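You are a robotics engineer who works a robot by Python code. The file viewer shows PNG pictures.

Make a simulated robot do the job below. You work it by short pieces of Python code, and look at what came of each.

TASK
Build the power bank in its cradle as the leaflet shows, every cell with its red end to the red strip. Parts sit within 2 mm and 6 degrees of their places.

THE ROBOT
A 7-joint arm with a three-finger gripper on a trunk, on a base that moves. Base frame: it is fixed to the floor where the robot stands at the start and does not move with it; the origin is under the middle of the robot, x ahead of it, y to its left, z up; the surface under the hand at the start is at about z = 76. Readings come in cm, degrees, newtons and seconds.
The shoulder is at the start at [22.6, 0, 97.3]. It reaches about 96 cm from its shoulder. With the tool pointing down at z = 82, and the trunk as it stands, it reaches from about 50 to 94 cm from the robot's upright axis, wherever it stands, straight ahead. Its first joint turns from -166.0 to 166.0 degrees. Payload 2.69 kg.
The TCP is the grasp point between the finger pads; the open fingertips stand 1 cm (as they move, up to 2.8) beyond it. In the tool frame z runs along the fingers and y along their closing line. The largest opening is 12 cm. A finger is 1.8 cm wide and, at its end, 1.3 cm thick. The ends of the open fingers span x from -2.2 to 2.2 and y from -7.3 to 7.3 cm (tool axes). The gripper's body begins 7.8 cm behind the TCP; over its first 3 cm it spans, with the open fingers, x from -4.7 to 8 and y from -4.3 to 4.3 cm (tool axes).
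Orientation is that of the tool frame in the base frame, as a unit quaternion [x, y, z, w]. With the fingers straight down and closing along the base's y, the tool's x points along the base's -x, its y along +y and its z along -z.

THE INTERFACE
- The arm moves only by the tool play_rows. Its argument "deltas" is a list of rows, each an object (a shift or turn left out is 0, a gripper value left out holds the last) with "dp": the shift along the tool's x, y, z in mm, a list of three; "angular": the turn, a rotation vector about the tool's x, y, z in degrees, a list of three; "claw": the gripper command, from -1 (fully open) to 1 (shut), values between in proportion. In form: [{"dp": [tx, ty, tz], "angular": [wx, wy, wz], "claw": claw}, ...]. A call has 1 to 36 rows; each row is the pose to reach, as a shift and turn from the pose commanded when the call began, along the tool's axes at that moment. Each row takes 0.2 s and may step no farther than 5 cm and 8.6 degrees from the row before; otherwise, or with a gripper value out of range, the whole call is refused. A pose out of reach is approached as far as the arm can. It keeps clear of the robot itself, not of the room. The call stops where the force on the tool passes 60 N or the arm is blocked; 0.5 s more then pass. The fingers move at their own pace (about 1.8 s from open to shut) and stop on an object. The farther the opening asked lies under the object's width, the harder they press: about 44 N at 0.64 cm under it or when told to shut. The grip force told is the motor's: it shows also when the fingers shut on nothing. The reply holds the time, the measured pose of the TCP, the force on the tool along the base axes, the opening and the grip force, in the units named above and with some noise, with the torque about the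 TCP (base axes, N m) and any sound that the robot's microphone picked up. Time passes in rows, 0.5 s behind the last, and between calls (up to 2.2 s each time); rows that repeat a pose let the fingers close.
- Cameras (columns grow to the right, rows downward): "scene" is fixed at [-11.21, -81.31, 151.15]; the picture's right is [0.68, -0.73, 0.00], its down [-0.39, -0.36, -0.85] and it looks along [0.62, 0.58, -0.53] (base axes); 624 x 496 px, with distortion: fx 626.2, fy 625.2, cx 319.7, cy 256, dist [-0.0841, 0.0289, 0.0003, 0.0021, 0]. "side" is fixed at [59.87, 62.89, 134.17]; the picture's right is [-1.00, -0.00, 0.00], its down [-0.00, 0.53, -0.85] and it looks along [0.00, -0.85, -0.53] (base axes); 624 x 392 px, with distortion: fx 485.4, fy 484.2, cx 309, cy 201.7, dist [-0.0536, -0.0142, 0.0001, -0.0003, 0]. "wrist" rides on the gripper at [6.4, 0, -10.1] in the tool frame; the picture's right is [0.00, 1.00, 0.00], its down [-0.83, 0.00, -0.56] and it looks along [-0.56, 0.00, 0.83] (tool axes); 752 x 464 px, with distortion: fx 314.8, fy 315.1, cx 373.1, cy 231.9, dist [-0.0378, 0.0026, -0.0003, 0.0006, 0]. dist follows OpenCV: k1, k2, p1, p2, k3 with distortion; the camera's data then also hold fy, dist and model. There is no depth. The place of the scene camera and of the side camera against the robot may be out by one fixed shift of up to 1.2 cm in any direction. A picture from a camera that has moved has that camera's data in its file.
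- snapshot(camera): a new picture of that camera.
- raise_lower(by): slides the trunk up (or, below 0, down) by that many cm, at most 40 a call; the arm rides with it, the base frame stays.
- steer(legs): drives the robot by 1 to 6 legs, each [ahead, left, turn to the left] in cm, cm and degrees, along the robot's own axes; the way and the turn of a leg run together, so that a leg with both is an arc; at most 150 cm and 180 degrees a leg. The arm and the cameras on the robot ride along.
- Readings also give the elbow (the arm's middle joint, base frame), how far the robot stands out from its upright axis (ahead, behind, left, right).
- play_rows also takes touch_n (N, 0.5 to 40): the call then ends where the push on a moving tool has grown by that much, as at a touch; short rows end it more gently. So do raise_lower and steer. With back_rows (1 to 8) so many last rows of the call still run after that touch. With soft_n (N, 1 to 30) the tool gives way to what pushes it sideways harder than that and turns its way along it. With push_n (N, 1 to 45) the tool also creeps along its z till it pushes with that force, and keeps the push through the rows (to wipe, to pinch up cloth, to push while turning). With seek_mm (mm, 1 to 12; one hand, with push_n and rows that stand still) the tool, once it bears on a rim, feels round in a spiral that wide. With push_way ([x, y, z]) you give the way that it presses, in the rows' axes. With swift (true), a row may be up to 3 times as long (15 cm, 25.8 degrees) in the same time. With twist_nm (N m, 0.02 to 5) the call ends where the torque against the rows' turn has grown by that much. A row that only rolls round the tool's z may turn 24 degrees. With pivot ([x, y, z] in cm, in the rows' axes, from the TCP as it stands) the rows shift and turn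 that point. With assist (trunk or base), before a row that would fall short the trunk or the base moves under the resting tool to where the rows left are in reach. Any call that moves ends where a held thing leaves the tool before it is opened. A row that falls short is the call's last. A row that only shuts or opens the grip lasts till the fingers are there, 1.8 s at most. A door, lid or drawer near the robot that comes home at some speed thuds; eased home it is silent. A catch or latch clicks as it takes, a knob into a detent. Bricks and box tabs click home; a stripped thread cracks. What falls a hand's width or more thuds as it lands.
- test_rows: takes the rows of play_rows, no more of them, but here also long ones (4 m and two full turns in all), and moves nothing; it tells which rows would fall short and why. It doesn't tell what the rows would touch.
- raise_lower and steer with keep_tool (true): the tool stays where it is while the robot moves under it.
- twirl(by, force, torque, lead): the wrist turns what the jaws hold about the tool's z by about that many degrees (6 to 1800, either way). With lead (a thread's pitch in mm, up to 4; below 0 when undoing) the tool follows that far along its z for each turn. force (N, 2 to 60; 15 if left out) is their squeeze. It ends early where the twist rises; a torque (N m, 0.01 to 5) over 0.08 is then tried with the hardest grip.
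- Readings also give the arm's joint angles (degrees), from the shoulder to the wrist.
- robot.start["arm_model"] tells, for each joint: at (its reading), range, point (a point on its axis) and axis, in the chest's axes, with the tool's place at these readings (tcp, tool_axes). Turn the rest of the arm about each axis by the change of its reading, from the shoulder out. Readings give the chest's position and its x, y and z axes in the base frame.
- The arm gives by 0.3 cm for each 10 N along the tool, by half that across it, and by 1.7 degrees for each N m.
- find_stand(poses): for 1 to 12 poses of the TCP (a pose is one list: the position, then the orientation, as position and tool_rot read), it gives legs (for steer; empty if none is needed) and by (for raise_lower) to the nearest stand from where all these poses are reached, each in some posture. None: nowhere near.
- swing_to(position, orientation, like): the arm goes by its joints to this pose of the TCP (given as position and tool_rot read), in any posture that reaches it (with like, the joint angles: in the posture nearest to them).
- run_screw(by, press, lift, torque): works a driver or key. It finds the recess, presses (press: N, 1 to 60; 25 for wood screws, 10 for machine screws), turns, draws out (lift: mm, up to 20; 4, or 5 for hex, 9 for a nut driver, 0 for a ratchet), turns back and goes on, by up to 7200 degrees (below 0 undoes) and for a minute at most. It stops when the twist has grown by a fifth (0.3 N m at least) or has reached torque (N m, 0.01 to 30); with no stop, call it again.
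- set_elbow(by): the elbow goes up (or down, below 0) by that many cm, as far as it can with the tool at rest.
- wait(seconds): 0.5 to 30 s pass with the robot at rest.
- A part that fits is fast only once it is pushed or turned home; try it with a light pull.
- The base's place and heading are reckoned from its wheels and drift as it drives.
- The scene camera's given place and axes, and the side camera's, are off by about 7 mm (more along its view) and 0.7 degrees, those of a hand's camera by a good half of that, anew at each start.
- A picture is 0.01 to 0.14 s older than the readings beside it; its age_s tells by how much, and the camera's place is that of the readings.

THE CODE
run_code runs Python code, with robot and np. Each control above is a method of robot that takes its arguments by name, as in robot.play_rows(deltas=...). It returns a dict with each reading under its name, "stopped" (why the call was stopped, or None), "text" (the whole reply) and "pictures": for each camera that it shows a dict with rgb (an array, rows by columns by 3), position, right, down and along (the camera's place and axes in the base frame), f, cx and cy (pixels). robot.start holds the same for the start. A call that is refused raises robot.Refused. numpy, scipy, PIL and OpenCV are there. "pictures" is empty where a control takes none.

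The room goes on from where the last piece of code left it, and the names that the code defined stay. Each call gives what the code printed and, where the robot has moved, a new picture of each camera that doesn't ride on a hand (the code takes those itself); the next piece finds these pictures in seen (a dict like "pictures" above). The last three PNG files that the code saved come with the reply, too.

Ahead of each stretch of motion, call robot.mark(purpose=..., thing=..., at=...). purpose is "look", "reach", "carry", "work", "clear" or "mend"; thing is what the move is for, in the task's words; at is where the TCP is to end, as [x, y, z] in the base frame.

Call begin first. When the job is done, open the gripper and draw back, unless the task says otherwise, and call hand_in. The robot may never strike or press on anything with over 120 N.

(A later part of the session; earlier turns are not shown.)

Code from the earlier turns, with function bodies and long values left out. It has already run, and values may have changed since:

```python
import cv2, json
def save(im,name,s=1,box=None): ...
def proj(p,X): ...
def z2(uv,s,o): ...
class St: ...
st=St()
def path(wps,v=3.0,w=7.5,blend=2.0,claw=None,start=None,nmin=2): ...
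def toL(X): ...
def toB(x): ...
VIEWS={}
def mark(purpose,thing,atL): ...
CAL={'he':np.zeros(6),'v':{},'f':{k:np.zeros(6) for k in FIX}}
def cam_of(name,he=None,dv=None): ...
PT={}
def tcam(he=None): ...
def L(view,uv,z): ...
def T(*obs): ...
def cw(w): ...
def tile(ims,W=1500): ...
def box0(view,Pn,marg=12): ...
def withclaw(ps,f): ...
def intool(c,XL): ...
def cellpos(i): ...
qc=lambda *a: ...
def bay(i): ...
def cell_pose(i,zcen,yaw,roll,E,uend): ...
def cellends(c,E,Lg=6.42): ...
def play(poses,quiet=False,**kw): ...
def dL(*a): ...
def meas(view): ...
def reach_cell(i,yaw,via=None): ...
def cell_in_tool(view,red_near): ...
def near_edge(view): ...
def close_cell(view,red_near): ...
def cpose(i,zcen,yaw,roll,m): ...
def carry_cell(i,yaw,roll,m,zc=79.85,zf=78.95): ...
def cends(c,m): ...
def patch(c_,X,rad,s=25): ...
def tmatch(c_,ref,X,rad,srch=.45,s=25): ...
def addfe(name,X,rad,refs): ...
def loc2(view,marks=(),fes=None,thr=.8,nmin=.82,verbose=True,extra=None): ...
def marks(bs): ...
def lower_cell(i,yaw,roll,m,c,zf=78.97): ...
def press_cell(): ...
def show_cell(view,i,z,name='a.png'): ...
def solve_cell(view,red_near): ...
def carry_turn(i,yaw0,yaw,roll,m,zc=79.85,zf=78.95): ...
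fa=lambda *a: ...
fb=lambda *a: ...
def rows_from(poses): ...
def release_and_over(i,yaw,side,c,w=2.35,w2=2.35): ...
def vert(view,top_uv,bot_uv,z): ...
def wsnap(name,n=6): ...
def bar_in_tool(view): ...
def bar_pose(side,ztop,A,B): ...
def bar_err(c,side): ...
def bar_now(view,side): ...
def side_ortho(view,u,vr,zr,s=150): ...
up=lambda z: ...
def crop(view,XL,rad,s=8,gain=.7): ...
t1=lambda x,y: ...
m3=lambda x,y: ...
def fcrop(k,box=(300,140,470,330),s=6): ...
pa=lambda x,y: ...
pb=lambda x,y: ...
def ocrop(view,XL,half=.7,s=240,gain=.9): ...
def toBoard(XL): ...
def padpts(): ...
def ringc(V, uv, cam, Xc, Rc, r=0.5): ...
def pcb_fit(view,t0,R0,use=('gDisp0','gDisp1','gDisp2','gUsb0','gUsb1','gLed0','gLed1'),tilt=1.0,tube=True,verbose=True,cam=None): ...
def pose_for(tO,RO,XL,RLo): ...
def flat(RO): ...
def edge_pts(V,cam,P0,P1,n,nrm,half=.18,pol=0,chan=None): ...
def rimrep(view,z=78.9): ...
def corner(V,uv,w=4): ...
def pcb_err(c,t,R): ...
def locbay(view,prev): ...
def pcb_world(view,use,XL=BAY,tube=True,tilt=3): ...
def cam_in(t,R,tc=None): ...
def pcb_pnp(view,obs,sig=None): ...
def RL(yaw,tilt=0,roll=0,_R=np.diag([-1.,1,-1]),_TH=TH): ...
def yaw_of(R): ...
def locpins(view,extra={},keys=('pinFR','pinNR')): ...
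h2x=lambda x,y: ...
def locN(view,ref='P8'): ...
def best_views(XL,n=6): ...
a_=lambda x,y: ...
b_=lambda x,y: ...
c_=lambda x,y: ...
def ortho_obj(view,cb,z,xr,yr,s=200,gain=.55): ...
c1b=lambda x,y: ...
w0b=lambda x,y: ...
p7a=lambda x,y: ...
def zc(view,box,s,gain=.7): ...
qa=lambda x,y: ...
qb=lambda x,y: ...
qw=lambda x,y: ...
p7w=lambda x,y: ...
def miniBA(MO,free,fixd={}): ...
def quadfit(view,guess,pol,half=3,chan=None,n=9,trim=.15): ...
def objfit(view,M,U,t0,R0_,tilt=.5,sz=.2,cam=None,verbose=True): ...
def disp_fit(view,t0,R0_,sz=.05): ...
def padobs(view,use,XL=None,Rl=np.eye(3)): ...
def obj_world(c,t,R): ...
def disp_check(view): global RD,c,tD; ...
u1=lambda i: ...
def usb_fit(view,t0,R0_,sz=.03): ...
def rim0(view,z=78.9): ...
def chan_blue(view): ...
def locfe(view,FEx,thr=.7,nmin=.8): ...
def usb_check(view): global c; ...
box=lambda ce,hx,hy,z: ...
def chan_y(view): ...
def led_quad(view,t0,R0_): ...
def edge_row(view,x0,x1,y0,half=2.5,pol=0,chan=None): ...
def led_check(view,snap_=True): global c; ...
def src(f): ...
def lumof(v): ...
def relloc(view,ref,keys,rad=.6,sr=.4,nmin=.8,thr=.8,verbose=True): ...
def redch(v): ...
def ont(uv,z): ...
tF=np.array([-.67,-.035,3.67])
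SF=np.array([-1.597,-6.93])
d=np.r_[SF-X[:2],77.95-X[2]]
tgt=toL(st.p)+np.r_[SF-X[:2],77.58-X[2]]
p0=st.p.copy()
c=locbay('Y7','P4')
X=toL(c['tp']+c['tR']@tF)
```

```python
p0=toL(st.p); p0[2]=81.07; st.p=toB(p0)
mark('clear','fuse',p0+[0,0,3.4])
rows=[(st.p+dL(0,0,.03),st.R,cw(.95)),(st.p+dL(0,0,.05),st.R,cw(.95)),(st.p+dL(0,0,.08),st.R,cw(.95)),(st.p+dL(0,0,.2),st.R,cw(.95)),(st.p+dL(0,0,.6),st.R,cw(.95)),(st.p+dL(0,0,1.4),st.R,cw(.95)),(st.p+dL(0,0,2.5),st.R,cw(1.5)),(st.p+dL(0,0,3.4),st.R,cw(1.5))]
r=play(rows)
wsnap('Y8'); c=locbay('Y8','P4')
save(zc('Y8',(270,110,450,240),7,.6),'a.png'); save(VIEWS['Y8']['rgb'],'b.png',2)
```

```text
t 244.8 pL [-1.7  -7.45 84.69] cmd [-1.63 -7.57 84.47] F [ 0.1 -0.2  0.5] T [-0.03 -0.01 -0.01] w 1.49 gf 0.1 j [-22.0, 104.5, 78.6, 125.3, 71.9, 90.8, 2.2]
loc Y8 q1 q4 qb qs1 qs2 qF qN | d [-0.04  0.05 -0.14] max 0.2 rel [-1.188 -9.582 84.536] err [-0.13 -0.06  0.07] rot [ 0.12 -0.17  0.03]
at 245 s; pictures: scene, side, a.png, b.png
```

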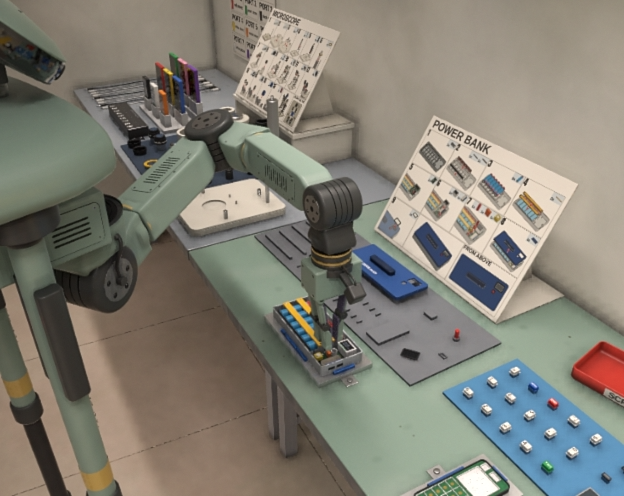

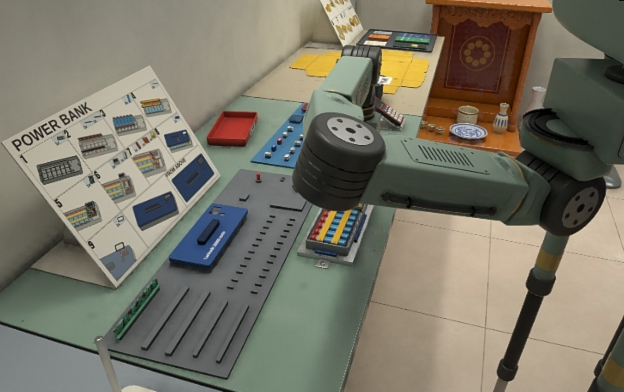

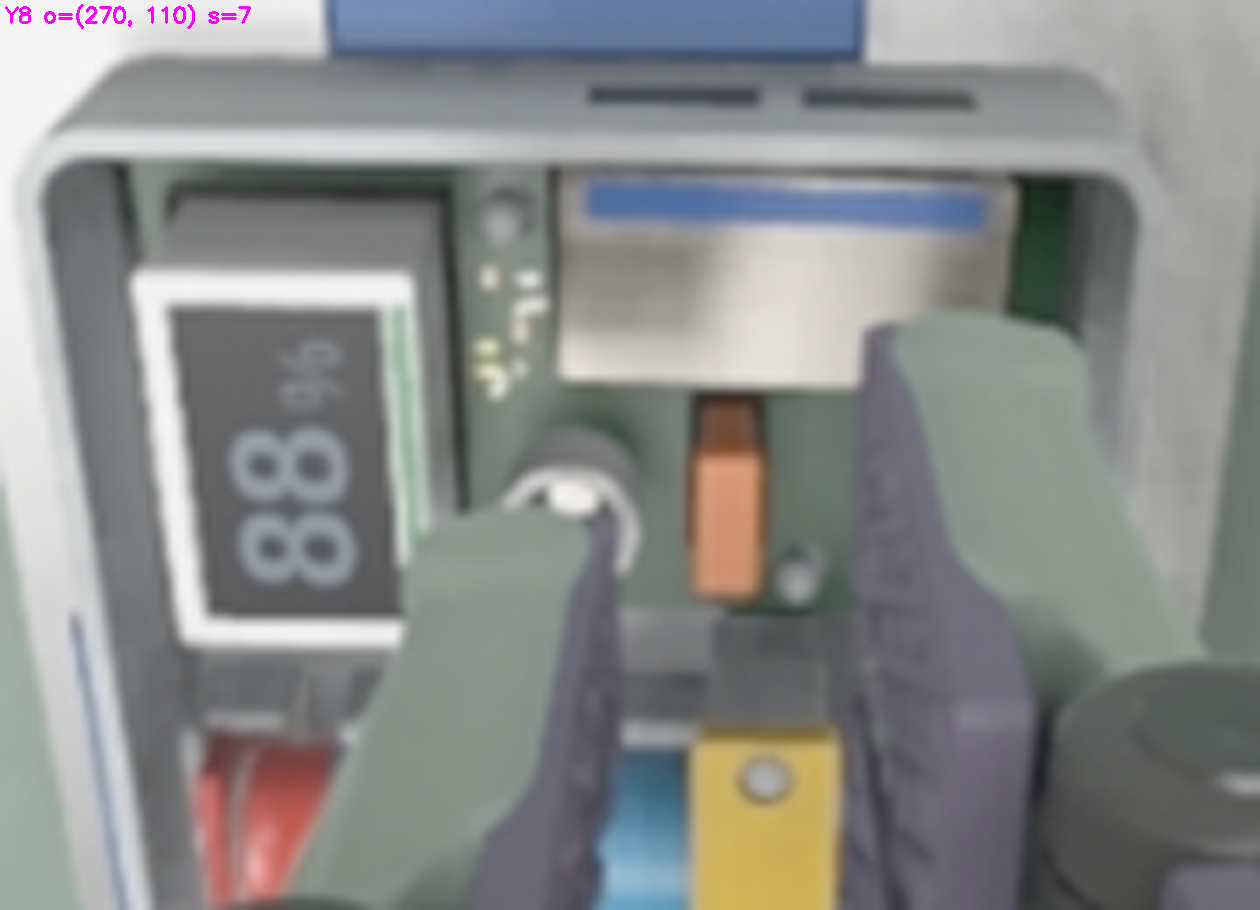

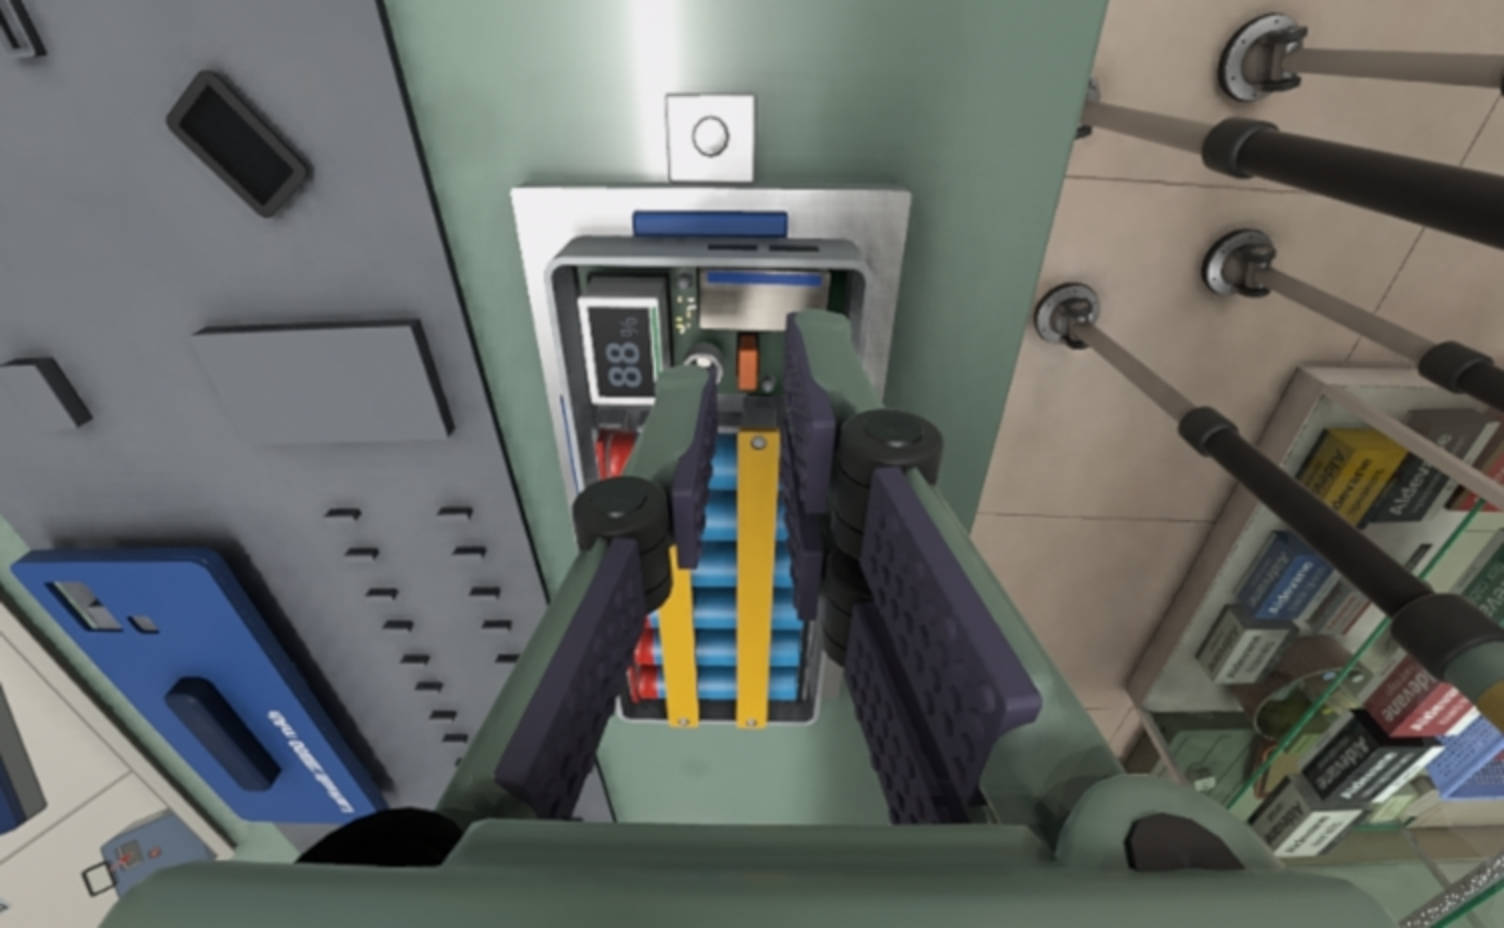

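```python
goal=np.array([22.18-.03-.08,-12.83-.72,78.34+2.45+1.1])
mark('reach','button',goal)
p0=toL(st.p)
r=play(path([(toB([p0[0]+3,p0[1]-.8,85.0]),RL(90)),(toB([goal[0]-2.0,goal[1]+.4,84.2]),RL(90)),(toB(goal+[0,0,.8]),RL(90)),(toB(goal),RL(90))],v=2.4,blend=1.0,claw=cw(1.5)))
wsnap('Z1'); save(VIEWS['Z1']['rgb'],'b.png',2); save(zc('Z1',(335,160,415,235),14,.7),'a.png')
```

```text
t 247.8 pL [ 22.1  -13.51  82.12] cmd [ 22.07 -13.55  81.89] F [ 0.7  0.3 -0.1] T [-0.01  0.03  0.01] w 1.49 gf 0.1 j [2.4, 100.1, 90.4, 71.5, 80.5, 92.9, 33.0]
at 248 s; pictures: scene, side, b.png, a.png
```

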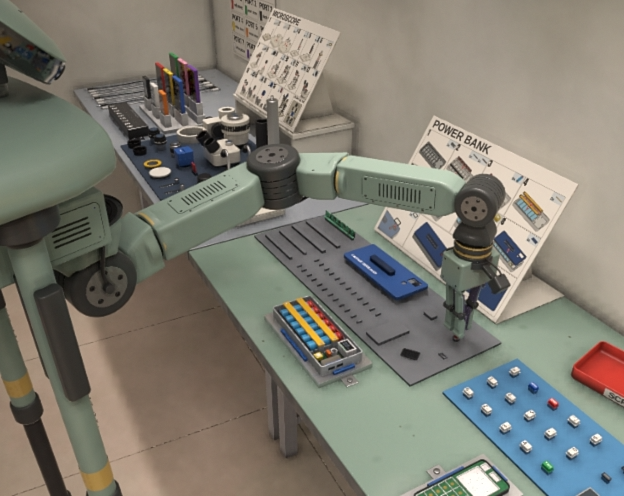

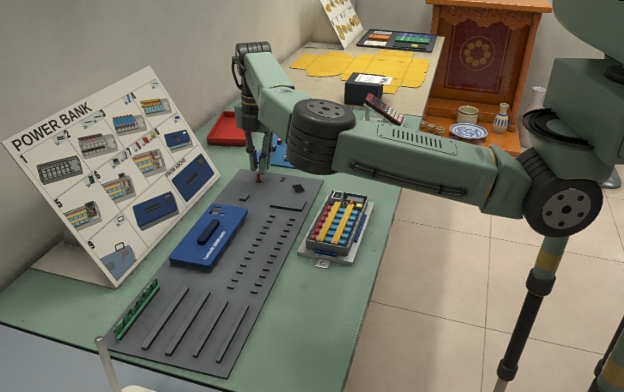

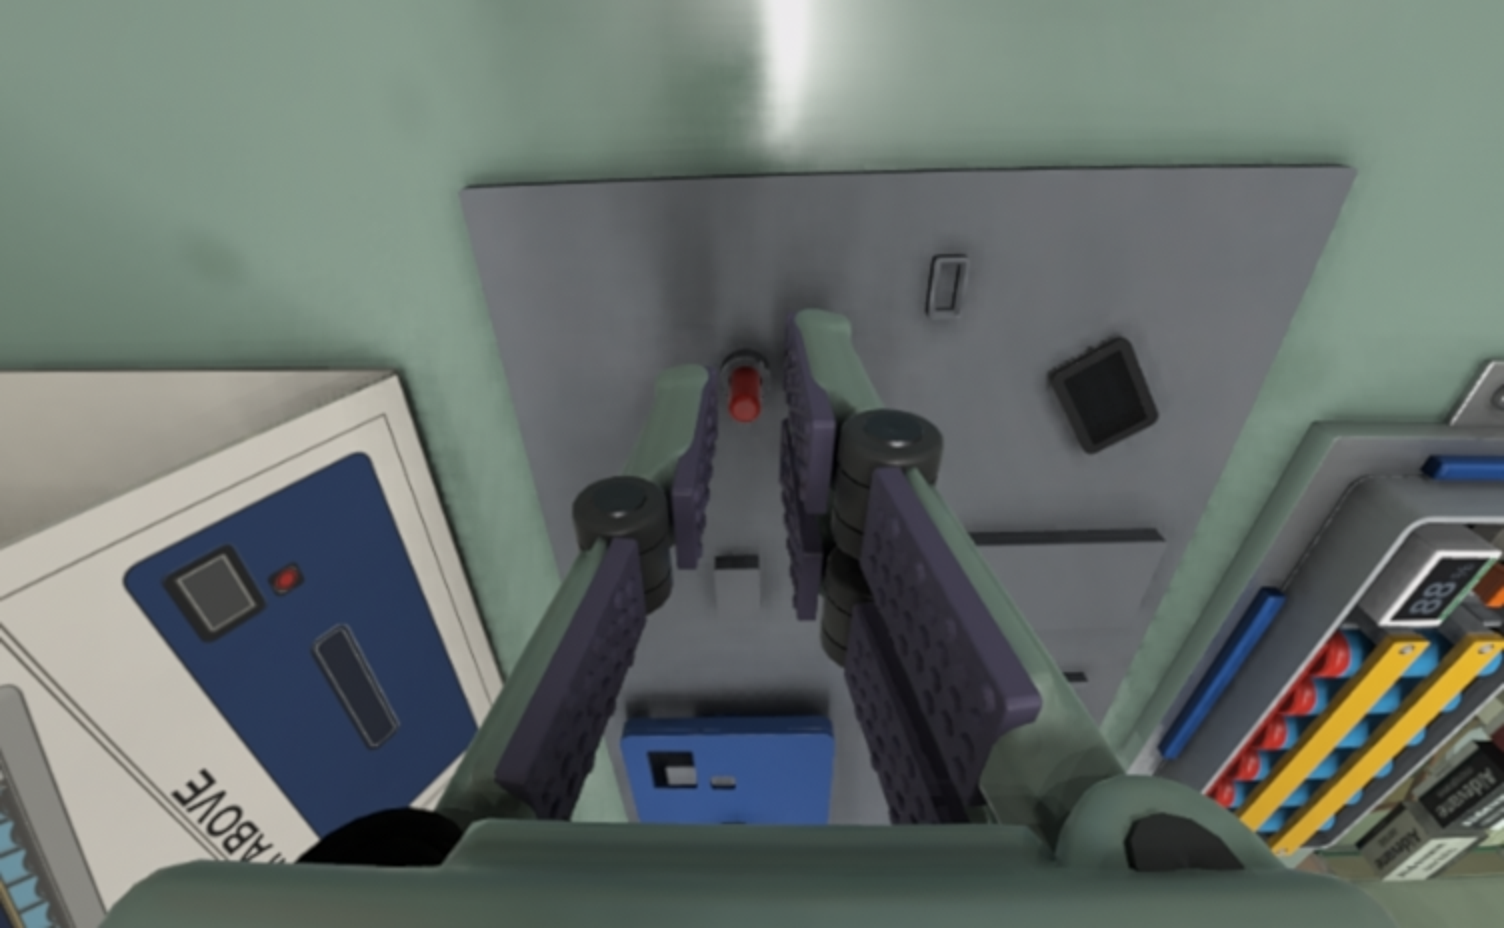

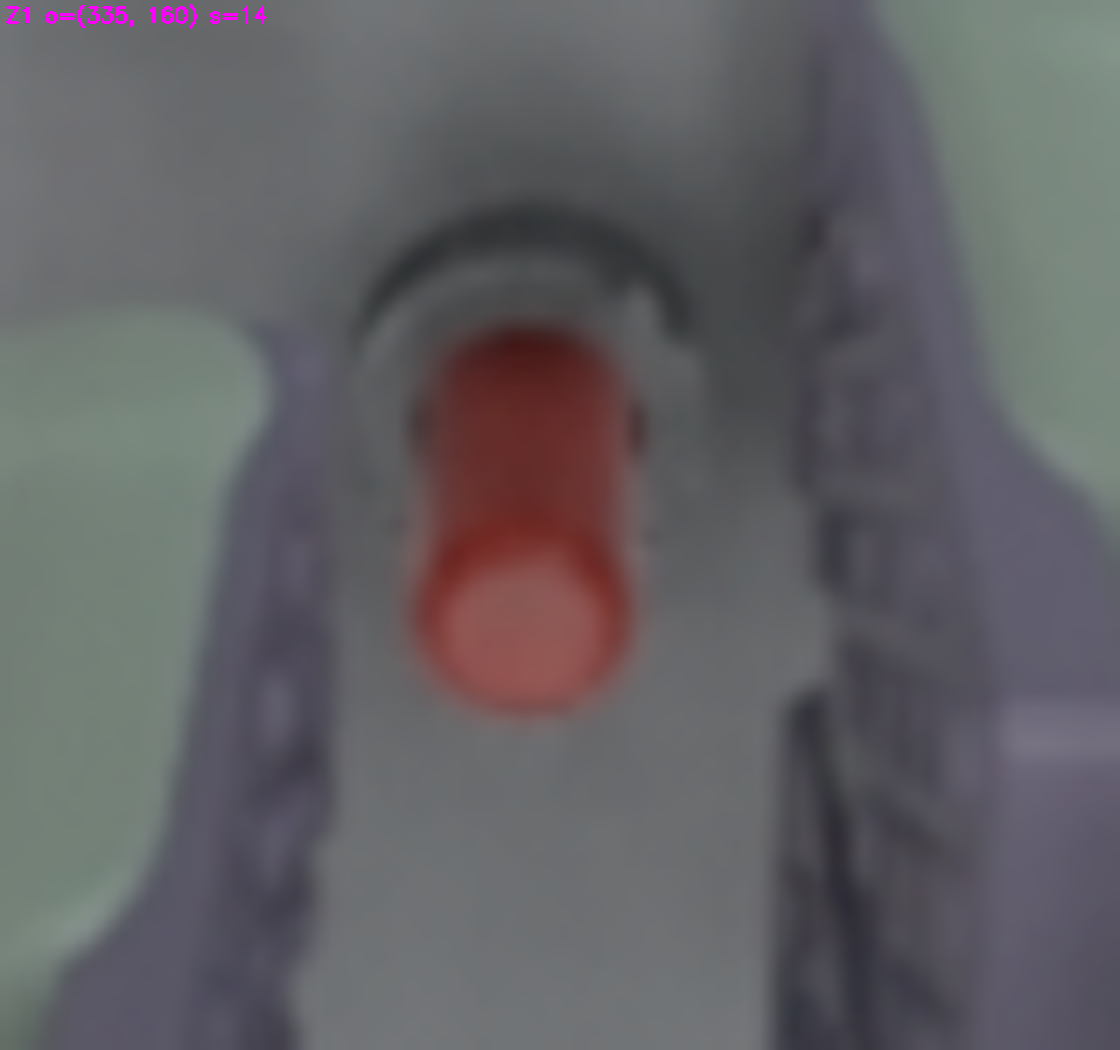

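```python
CAL['v']['Z1']=np.zeros(6); c=cam_of('Z1')
for k in ['m_btn','bolt-','plate1','pinFR','pinNR','n3','m_w1','m_w2','m_w3','m_w4']:
    print(k,toL(PT[k]).round(2),(proj(c,PT[k])*2+.5).round(0))
save(zc('Z1',(510,155,600,240),12,.5),'a.png'); save(zc('Z1',(630,170,752,350),6,.7),'b.png')
save(np.hstack([zc('Y1',(255,225,295,265),14,.7),zc('Y2',(245,240,285,280),14,.7)]),'w.png')
```

```text
m_btn [ 22.18 -12.83  78.34] [747. 411.]
bolt- [ -0.57 -12.49  76.08] [1515.  395.]
plate1 [  4.71 -11.23  76.64] [1341.  439.]
pinFR [ 0.82 -4.86 79.1 ] [1407.  649.]
pinNR [-1.96 -4.87 79.12] [1486.  648.]
n3 [  7.77 -18.18  76.27] [1357.  180.]
m_w1 [ 13.51 -12.85  76.58] [1065.  383.]
m_w2 [ 12.25 -13.79  76.57] [1120.  352.]
m_w3 [ 10.76 -11.71  76.58] [1148.  421.]
m_w4 [ 12.02 -10.79  76.6 ] [1095.  448.]
at 248 s; pictures: a.png, b.png, w.png
```

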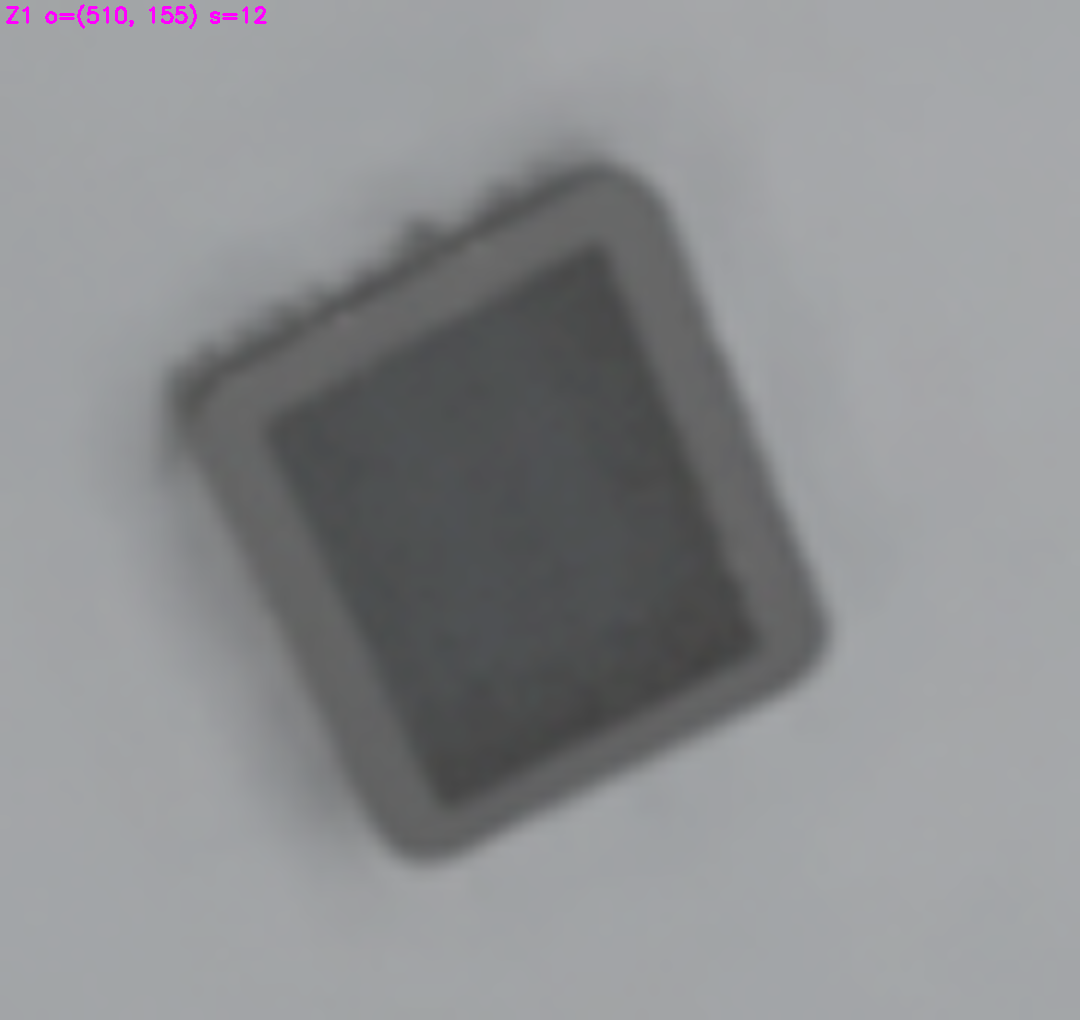

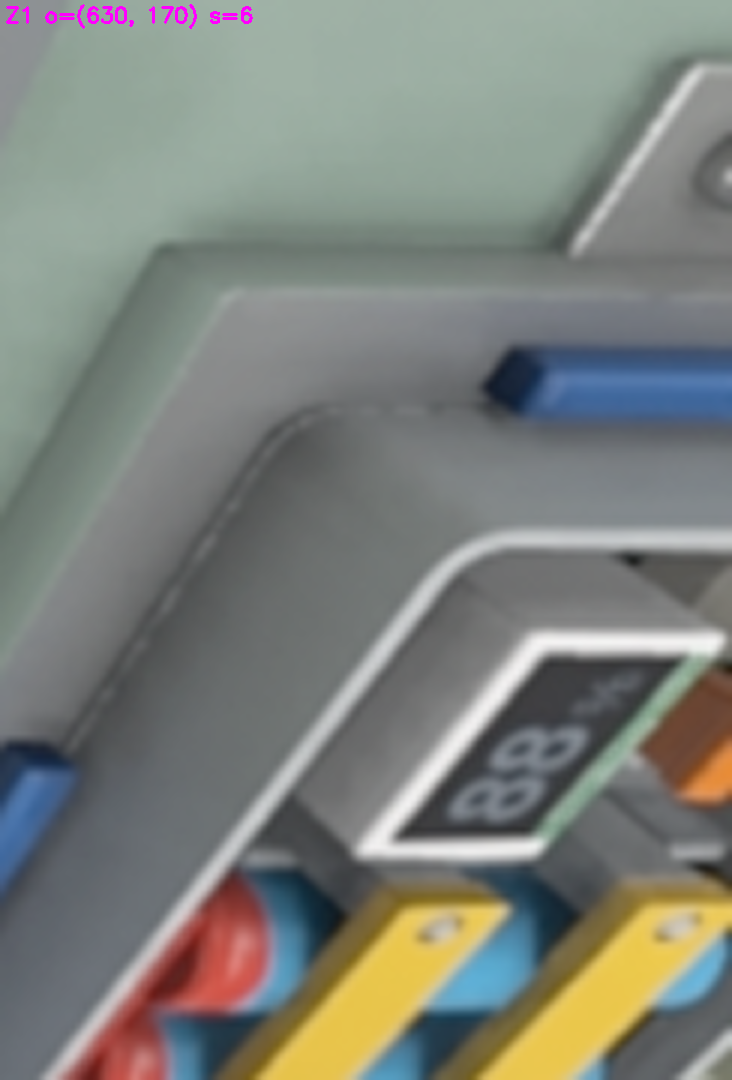

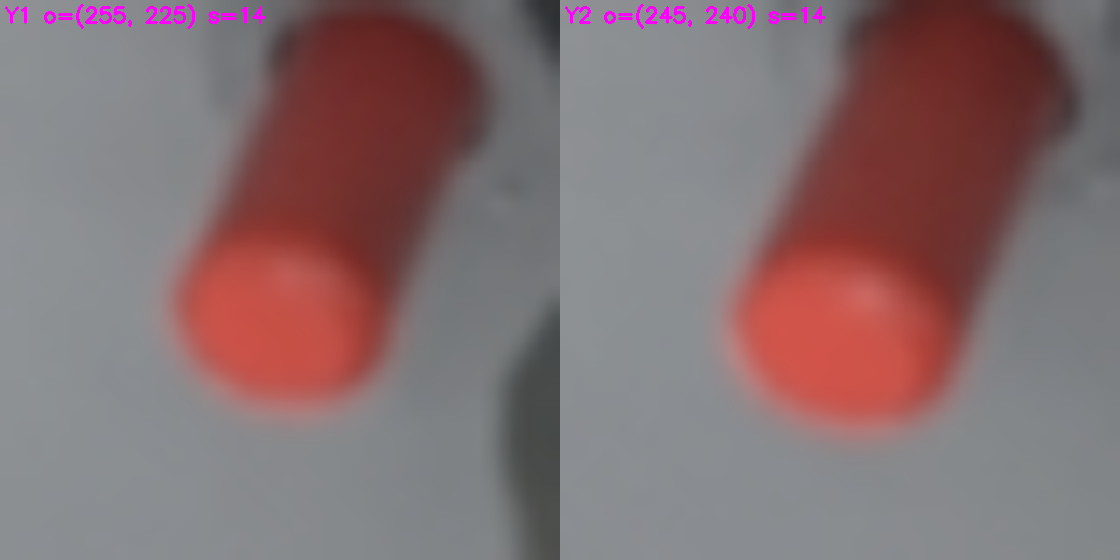

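```python
ow=(510,155); ob=(630,170)
qw=quadfit('Z1',[z2(a,12,ow) for a in[(265,425),(600,243),(762,645),(450,812)]],1,1.5,chan=lumof('Z1'))
ex={'plate1':z2((226,290),6,ob),'pinFR':z2((441,928),6,ob),'pinNR':z2((678,926),6,ob),'m_btn':z2((524,621),14,(335,160))}
for k,a in zip(['m_w1','m_w2','m_w3','m_w4'],qw): ex[k]=a
c=loc2('Z1',[],['spot'],extra=ex,thr=1.0)
for k in ex: print(k,(proj(c,PT[k])-ex[k]).round(1))
bt=z2((524,621),14,(335,160)); XB=L('Z1',bt,78.34); print(XB.round(3),'in tool',intool(c,XB).round(3),toL(c['tp']).round(3))
print(T(('Z1',bt),('Y1',z2((279,318),14,(255,225))),('Y2',z2((283,338),14,(245,240)))))
print('diam',np.linalg.norm(L('Z1',z2((413,615),14,(335,160)),78.28)-L('Z1',z2((636,615),14,(335,160)),78.28)))
print('base',intool(c,L('Z1',z2((527,410),14,(335,160)),76.7)).round(3))
```

```text
loc Z1 pinFR pinNR m_btn m_w1 m_w2 m_w3 m_w4 | d [-0.04  0.12 -0.02] max 0.4 rel [ 22.606 -15.475  82.008] err [-0.03  0.02  0.12] rot [ 0.19 -0.13  0.07]
plate1 [2.9 0.5]
pinFR [-0.  -0.4]
pinNR [ 0.3 -0.3]
m_btn [-0.  -0.2]
m_w1 [0.3 0.2]
m_w2 [-0.1  0.3]
m_w3 [-0.2  0.2]
m_w4 [-0.   0.2]
[ 22.179 -12.816  78.34 ] in tool [-0.697 -0.135  3.671] [ 22.036 -13.525  82.008]
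(array([ 22.19, -12.82,  78.32]), np.float64(0.2))
diam 0.7914190051944122
base [-0.674 -0.139  5.311]
at 248 s; pictures: none, as the robot has not moved
```

```python
tgt=st.p+c['tR']@(intool(c,XB)-np.array([-.73,-.03,2.34]))
mark('reach','button',toL(tgt))
r=play(path([(tgt,st.R)],v=.6),touch_n=3)
wsnap('Z2'); c=relloc('Z2','Z1',['m_btn','plate1','pinFR','pinNR','m_w1','m_w2','m_w3','m_w4'])
print('in tool',intool(c,XB).round(3))
save(zc('Z2',(335,165,415,240),14,.7),'a.png')
```

```text
t 249.0 pL [ 22.21 -13.46  80.78] cmd [ 22.18 -13.58  80.56] F [0.1 0.2 0.3] T [-0.02  0.   -0.03] w 1.49 gf 0.1 j [2.3, 99.1, 91.2, 71.8, 81.3, 91.8, 32.9]
loc Z2 m_btn plate1 pinFR m_w1 m_w2 m_w3 m_w4 | d [ 0.04  0.14 -0.04] max 0.3 rel [ 22.76  -15.476  80.636] err [0.01 0.05 0.08] rot [ 0.14 -0.25  0.07]
in tool [-0.704  0.02   2.298]
at 249 s; pictures: scene, side, a.png
```

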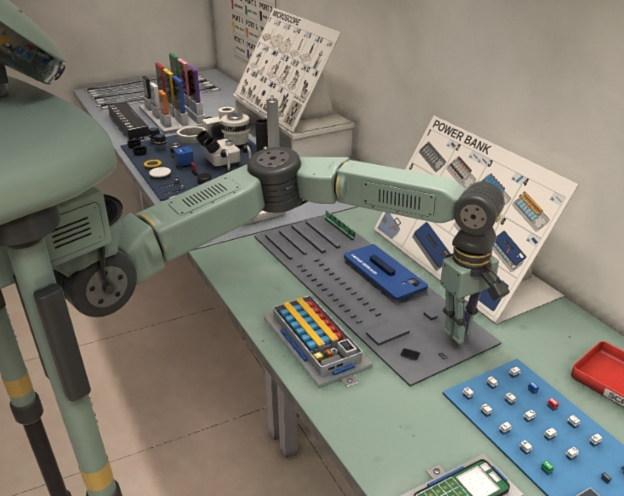

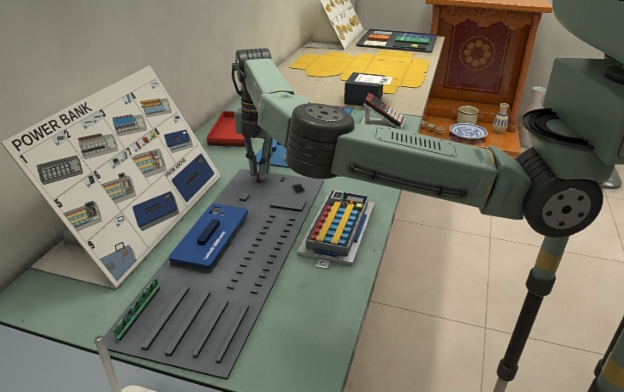

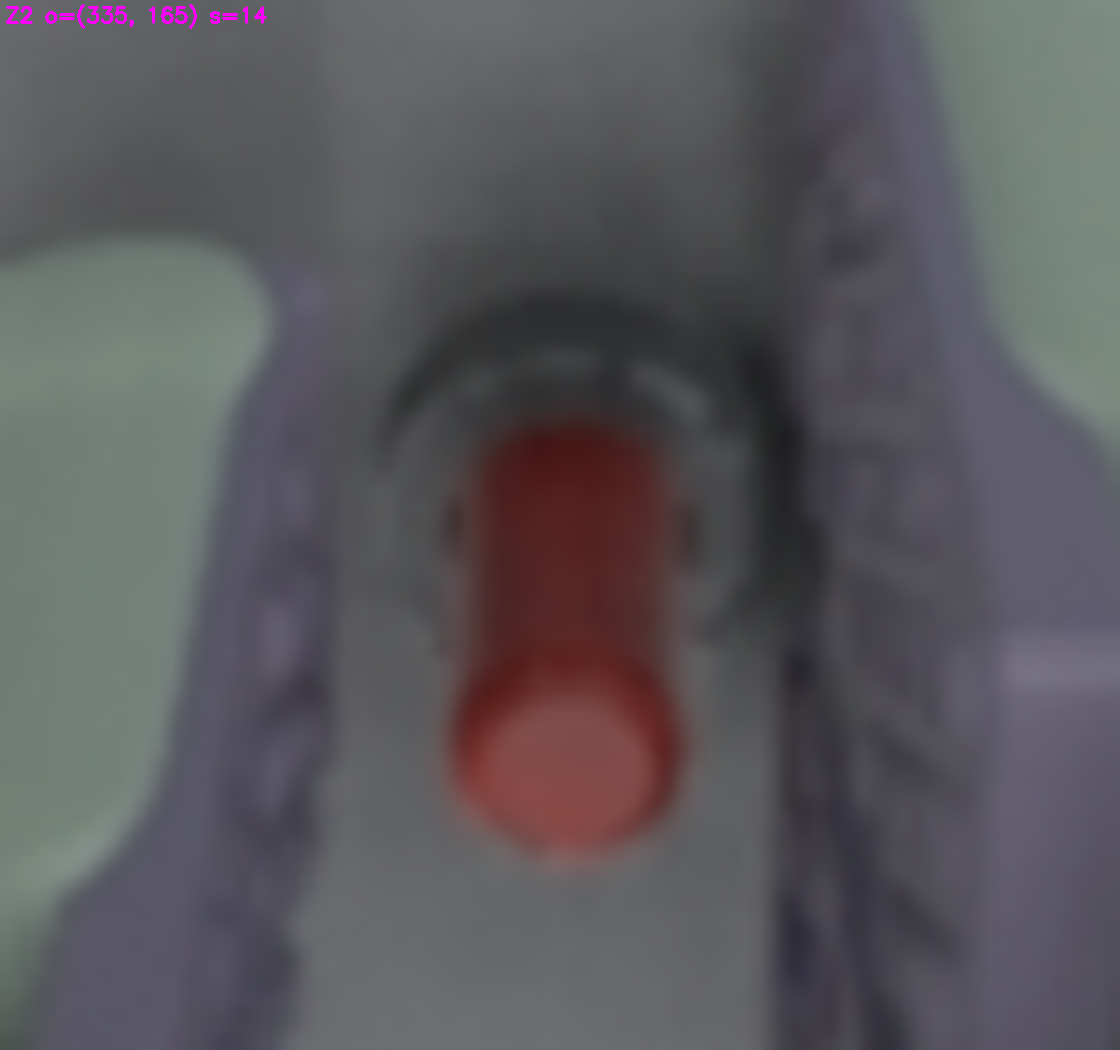

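```python
p1=st.p+dL(-0.03,0,0); R1=st.R
mark('reach','button',toL(p1))
r=play([(p1,R1,cw(1.05)),(p1,R1,cw(.75)),(p1,R1,cw(.48)),(p1,R1,cw(.48))])
wsnap('Z3')
save(np.hstack([zc('Z2',(350,175,400,240),11,.6),zc('Z3',(350,175,400,240),11,.6)]),'a.png')
```

```text
t 250.3 pL [ 22.21 -13.46  80.78] cmd [ 22.15 -13.58  80.56] F [ 0.4 -0.9  0.1] T [0.01 0.01 0.  ] w 0.8 gf 13.6 j [2.3, 99.1, 91.2, 71.8, 81.3, 91.8, 32.9]
   > mean force: [-0.05, 0.18, 0.34]
at 250 s; pictures: scene, side, a.png
```

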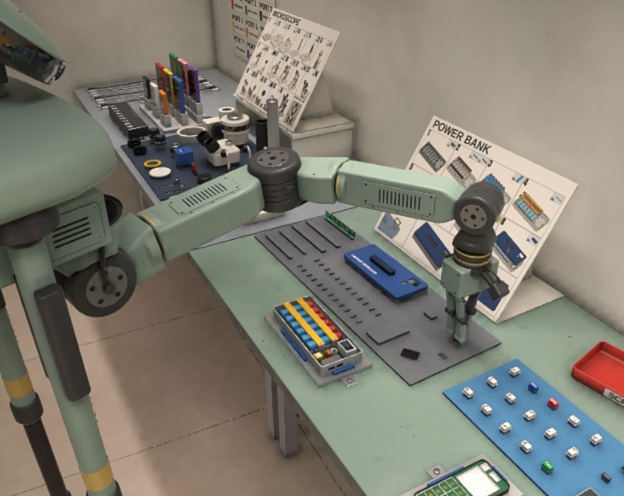

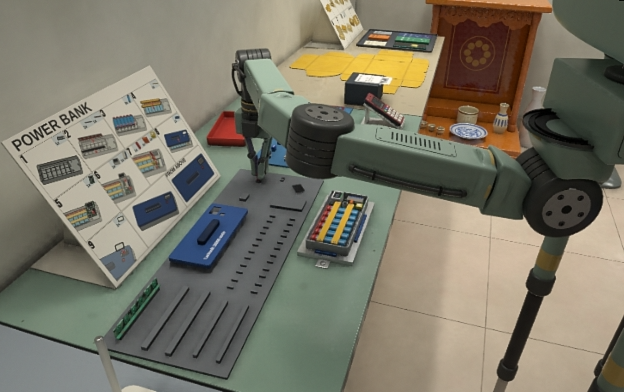

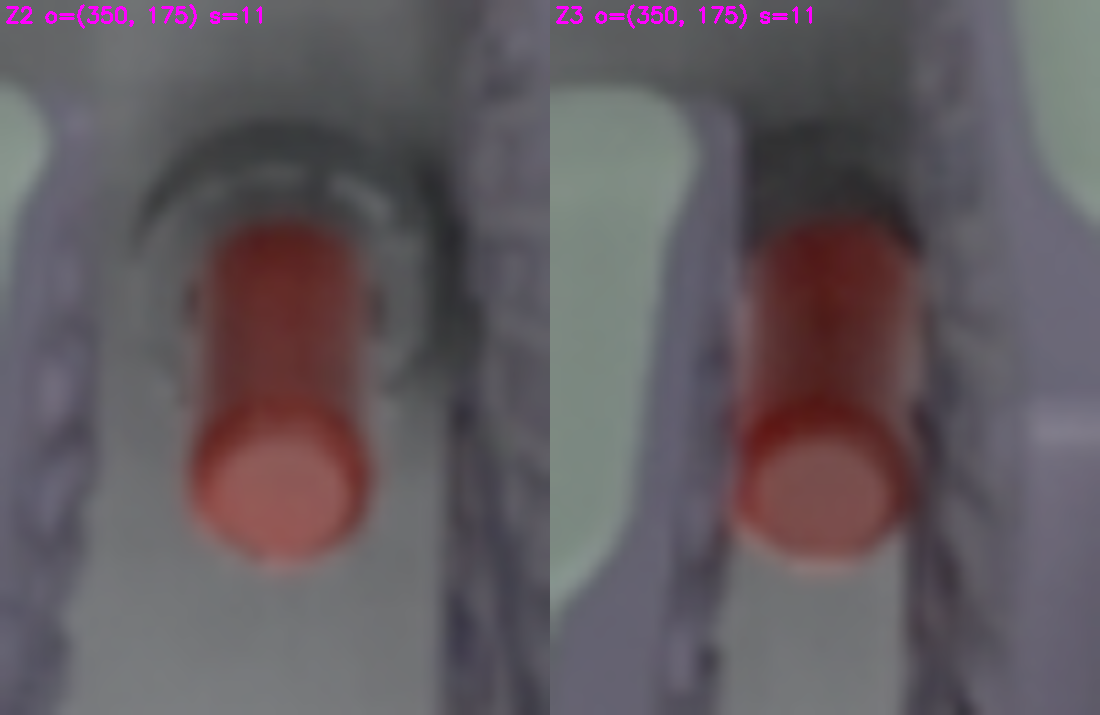

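```python
p0=toL(st.p); goal=np.array([-.29,-7.32,83.6])
mark('carry','button',goal)
ps=path([(toB(p0+[0,0,1.8]),st.R),(toB([p0[0]-2.5,p0[1]+.7,85.0]),RL(90)),(toB([goal[0]+2.0,goal[1]-.6,85.5]),RL(90)),(toB(goal+[0,0,1.0]),RL(90)),(toB(goal),RL(90))],v=2.2,blend=1.0)
r=play(ps)
wsnap('Z4'); c=locbay('Z4','P4')
save(VIEWS['Z4']['rgb'],'b.png',2); save(np.hstack([zc('Z3',(350,150,400,240),11,.6),zc('Z4',(350,150,400,240),11,.6)]),'a.png')
```

```text
t 253.6 pL [-0.31 -7.23 83.87] cmd [-0.29 -7.32 83.6 ] F [ 0.3 -0.7  0. ] T [-0.02 -0.01 -0.01] w 0.8 gf 13.2 j [-21.9, 103.6, 80.4, 123.6, 73.6, 90.4, 4.1]
loc Z4 spot2 q1 q4 qb qs1 qs2 qN | d [ 0.03  0.04 -0.19] max 0.2 rel [ 0.248 -9.357 83.671] err [-0.03 -0.09  0.07] rot [ 0.18 -0.17  0.04]
at 254 s; pictures: scene, side, b.png, a.png
```

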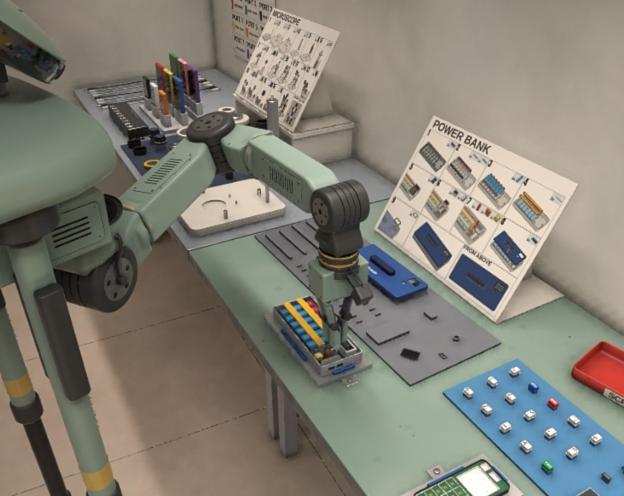

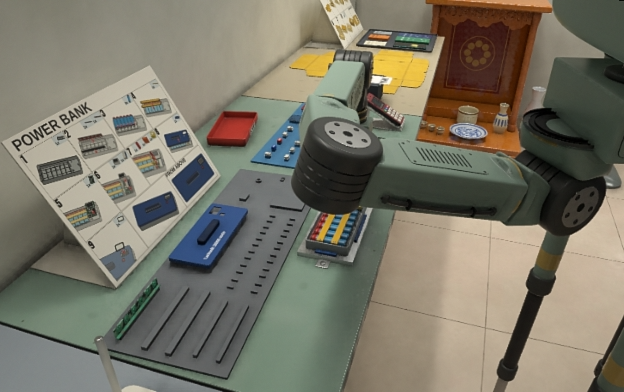

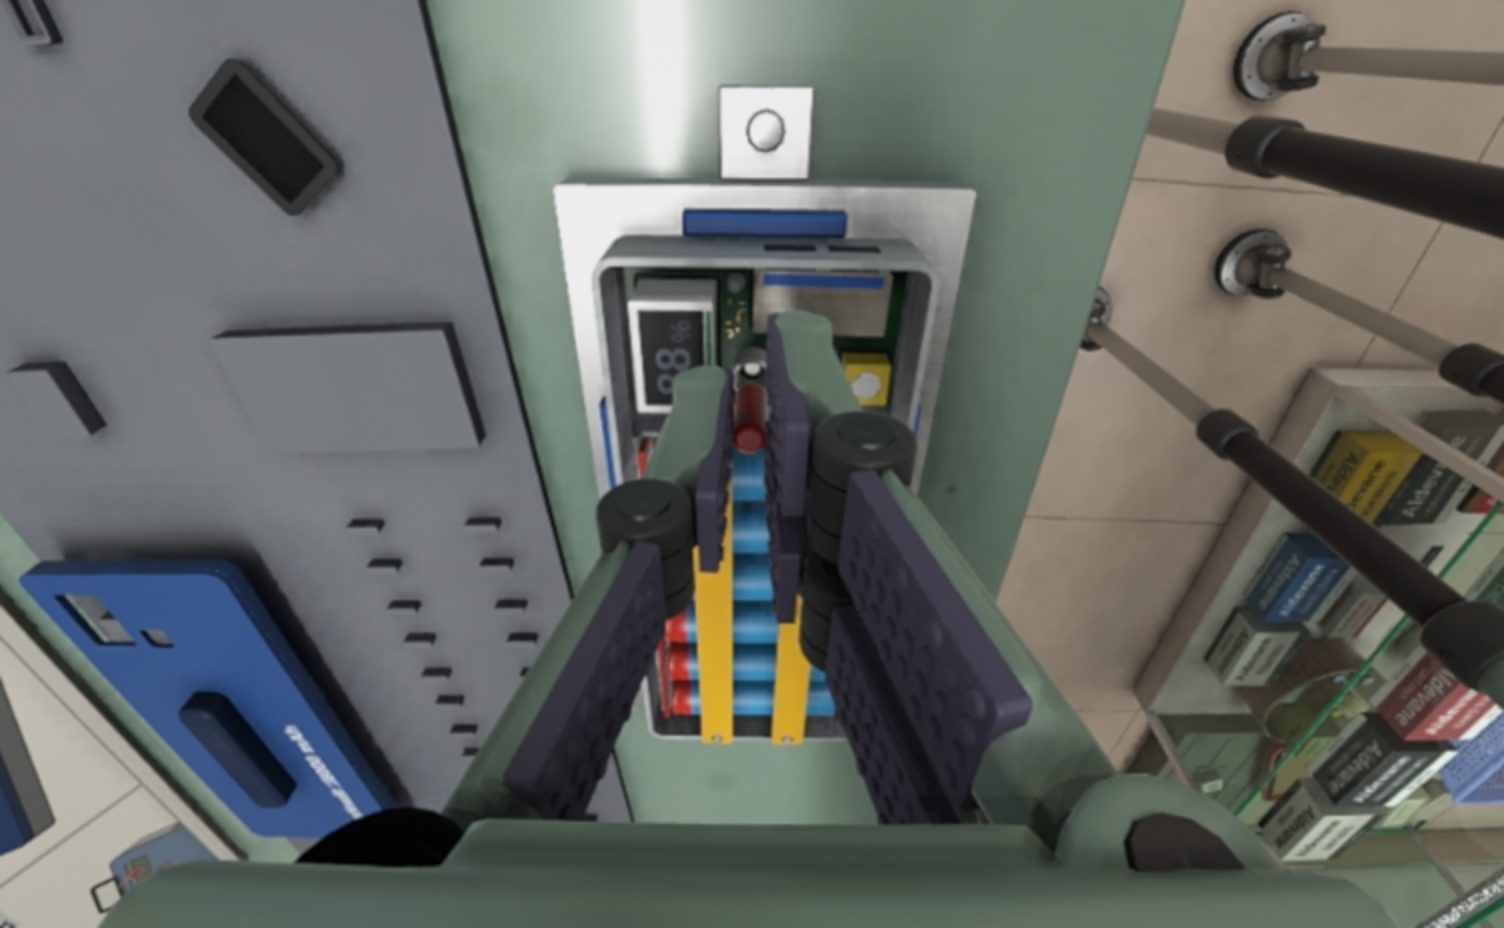

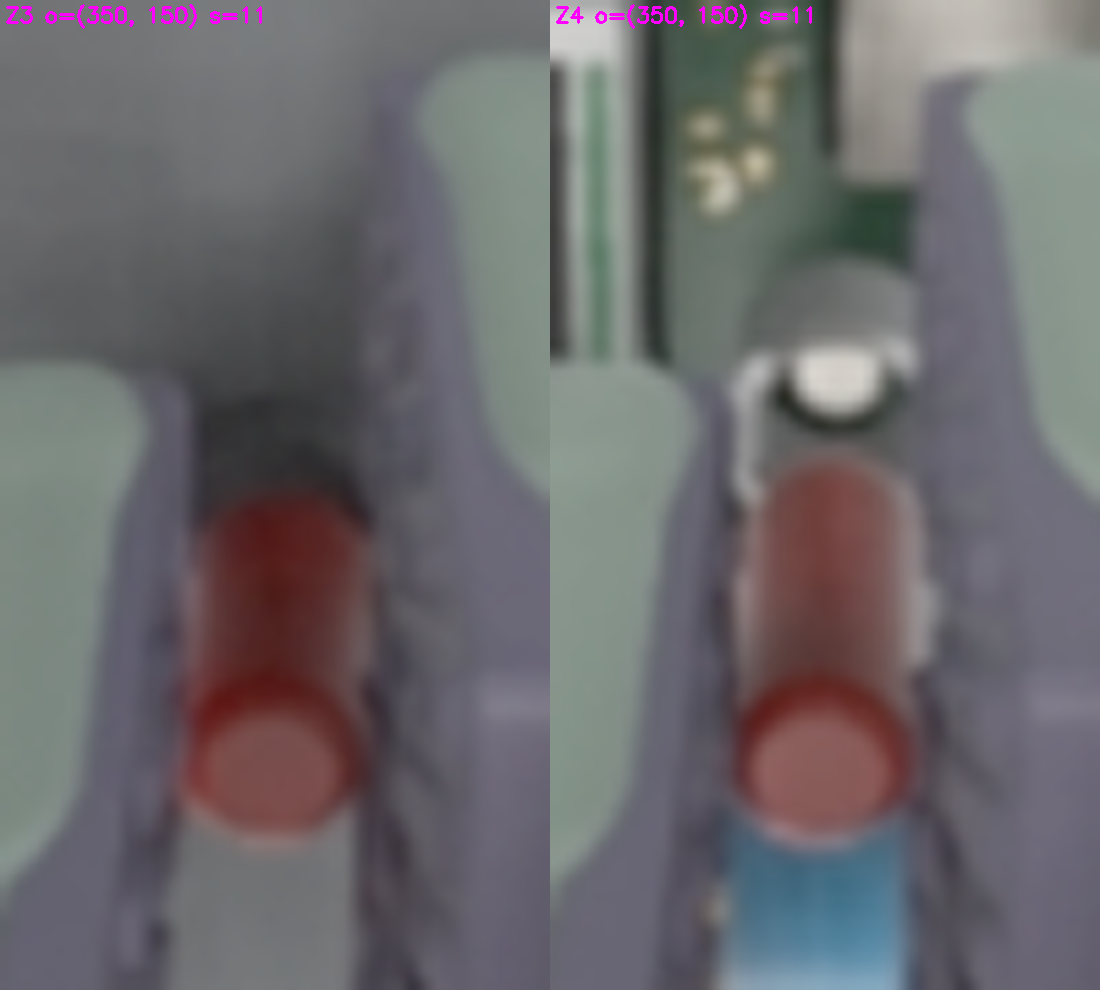

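```python
def circ(ce,r,n=40): a=np.linspace(0,2*np.pi,n); return np.array(ce)+np.c_[r*np.cos(a),r*np.sin(a),0*a]
def draw(view,box,s,curves,gain=.6,cam=None):
    im=zc(view,box,s,gain); cc=cam_of(view)
    for cv_,kind,col in curves:
        uv=proj(tcam(),cv_) if kind=='t' else proj(cc,toB(cv_))
        cv2.polylines(im,[np.round(((uv-box[:2]+.5)*s-.5)*16).astype(np.int32)],False,col,1,cv2.LINE_AA,4)
    return im
print('top',ont(z2((275,770),11,(350,150)),2.30).round(3),'bottom near edge',ont(z2((285,457),11,(350,150)),4.37).round(3))
TU=np.array([-.29,-6.64,78.22]); tB=np.array([-.705,.0,4.37])
Y=(255,255,0); C=(0,255,255)
cur=[(circ(TU,.415),'L',Y),(circ(TU,.53),'L',Y),(circ(TU-[0,0,.84],.53),'L',Y)]
A=draw('Z4',(352,165,400,232),14,cur+[(circ(tB,.37),'t',C),(circ([-.705,-.02,2.3],.29),'t',C)])
B=draw('Y8',(330,160,378,227),14,cur)
save(np.hstack([A,B]),'a.png')
print('button bottom',toL(c['tp']+c['tR']@tB).round(3))
```

```text
top [-0.761 -0.004  2.3  ] bottom near edge [-0.34   0.033  4.37 ]
button bottom [-0.309 -6.688 79.303]
at 254 s; pictures: a.png
```

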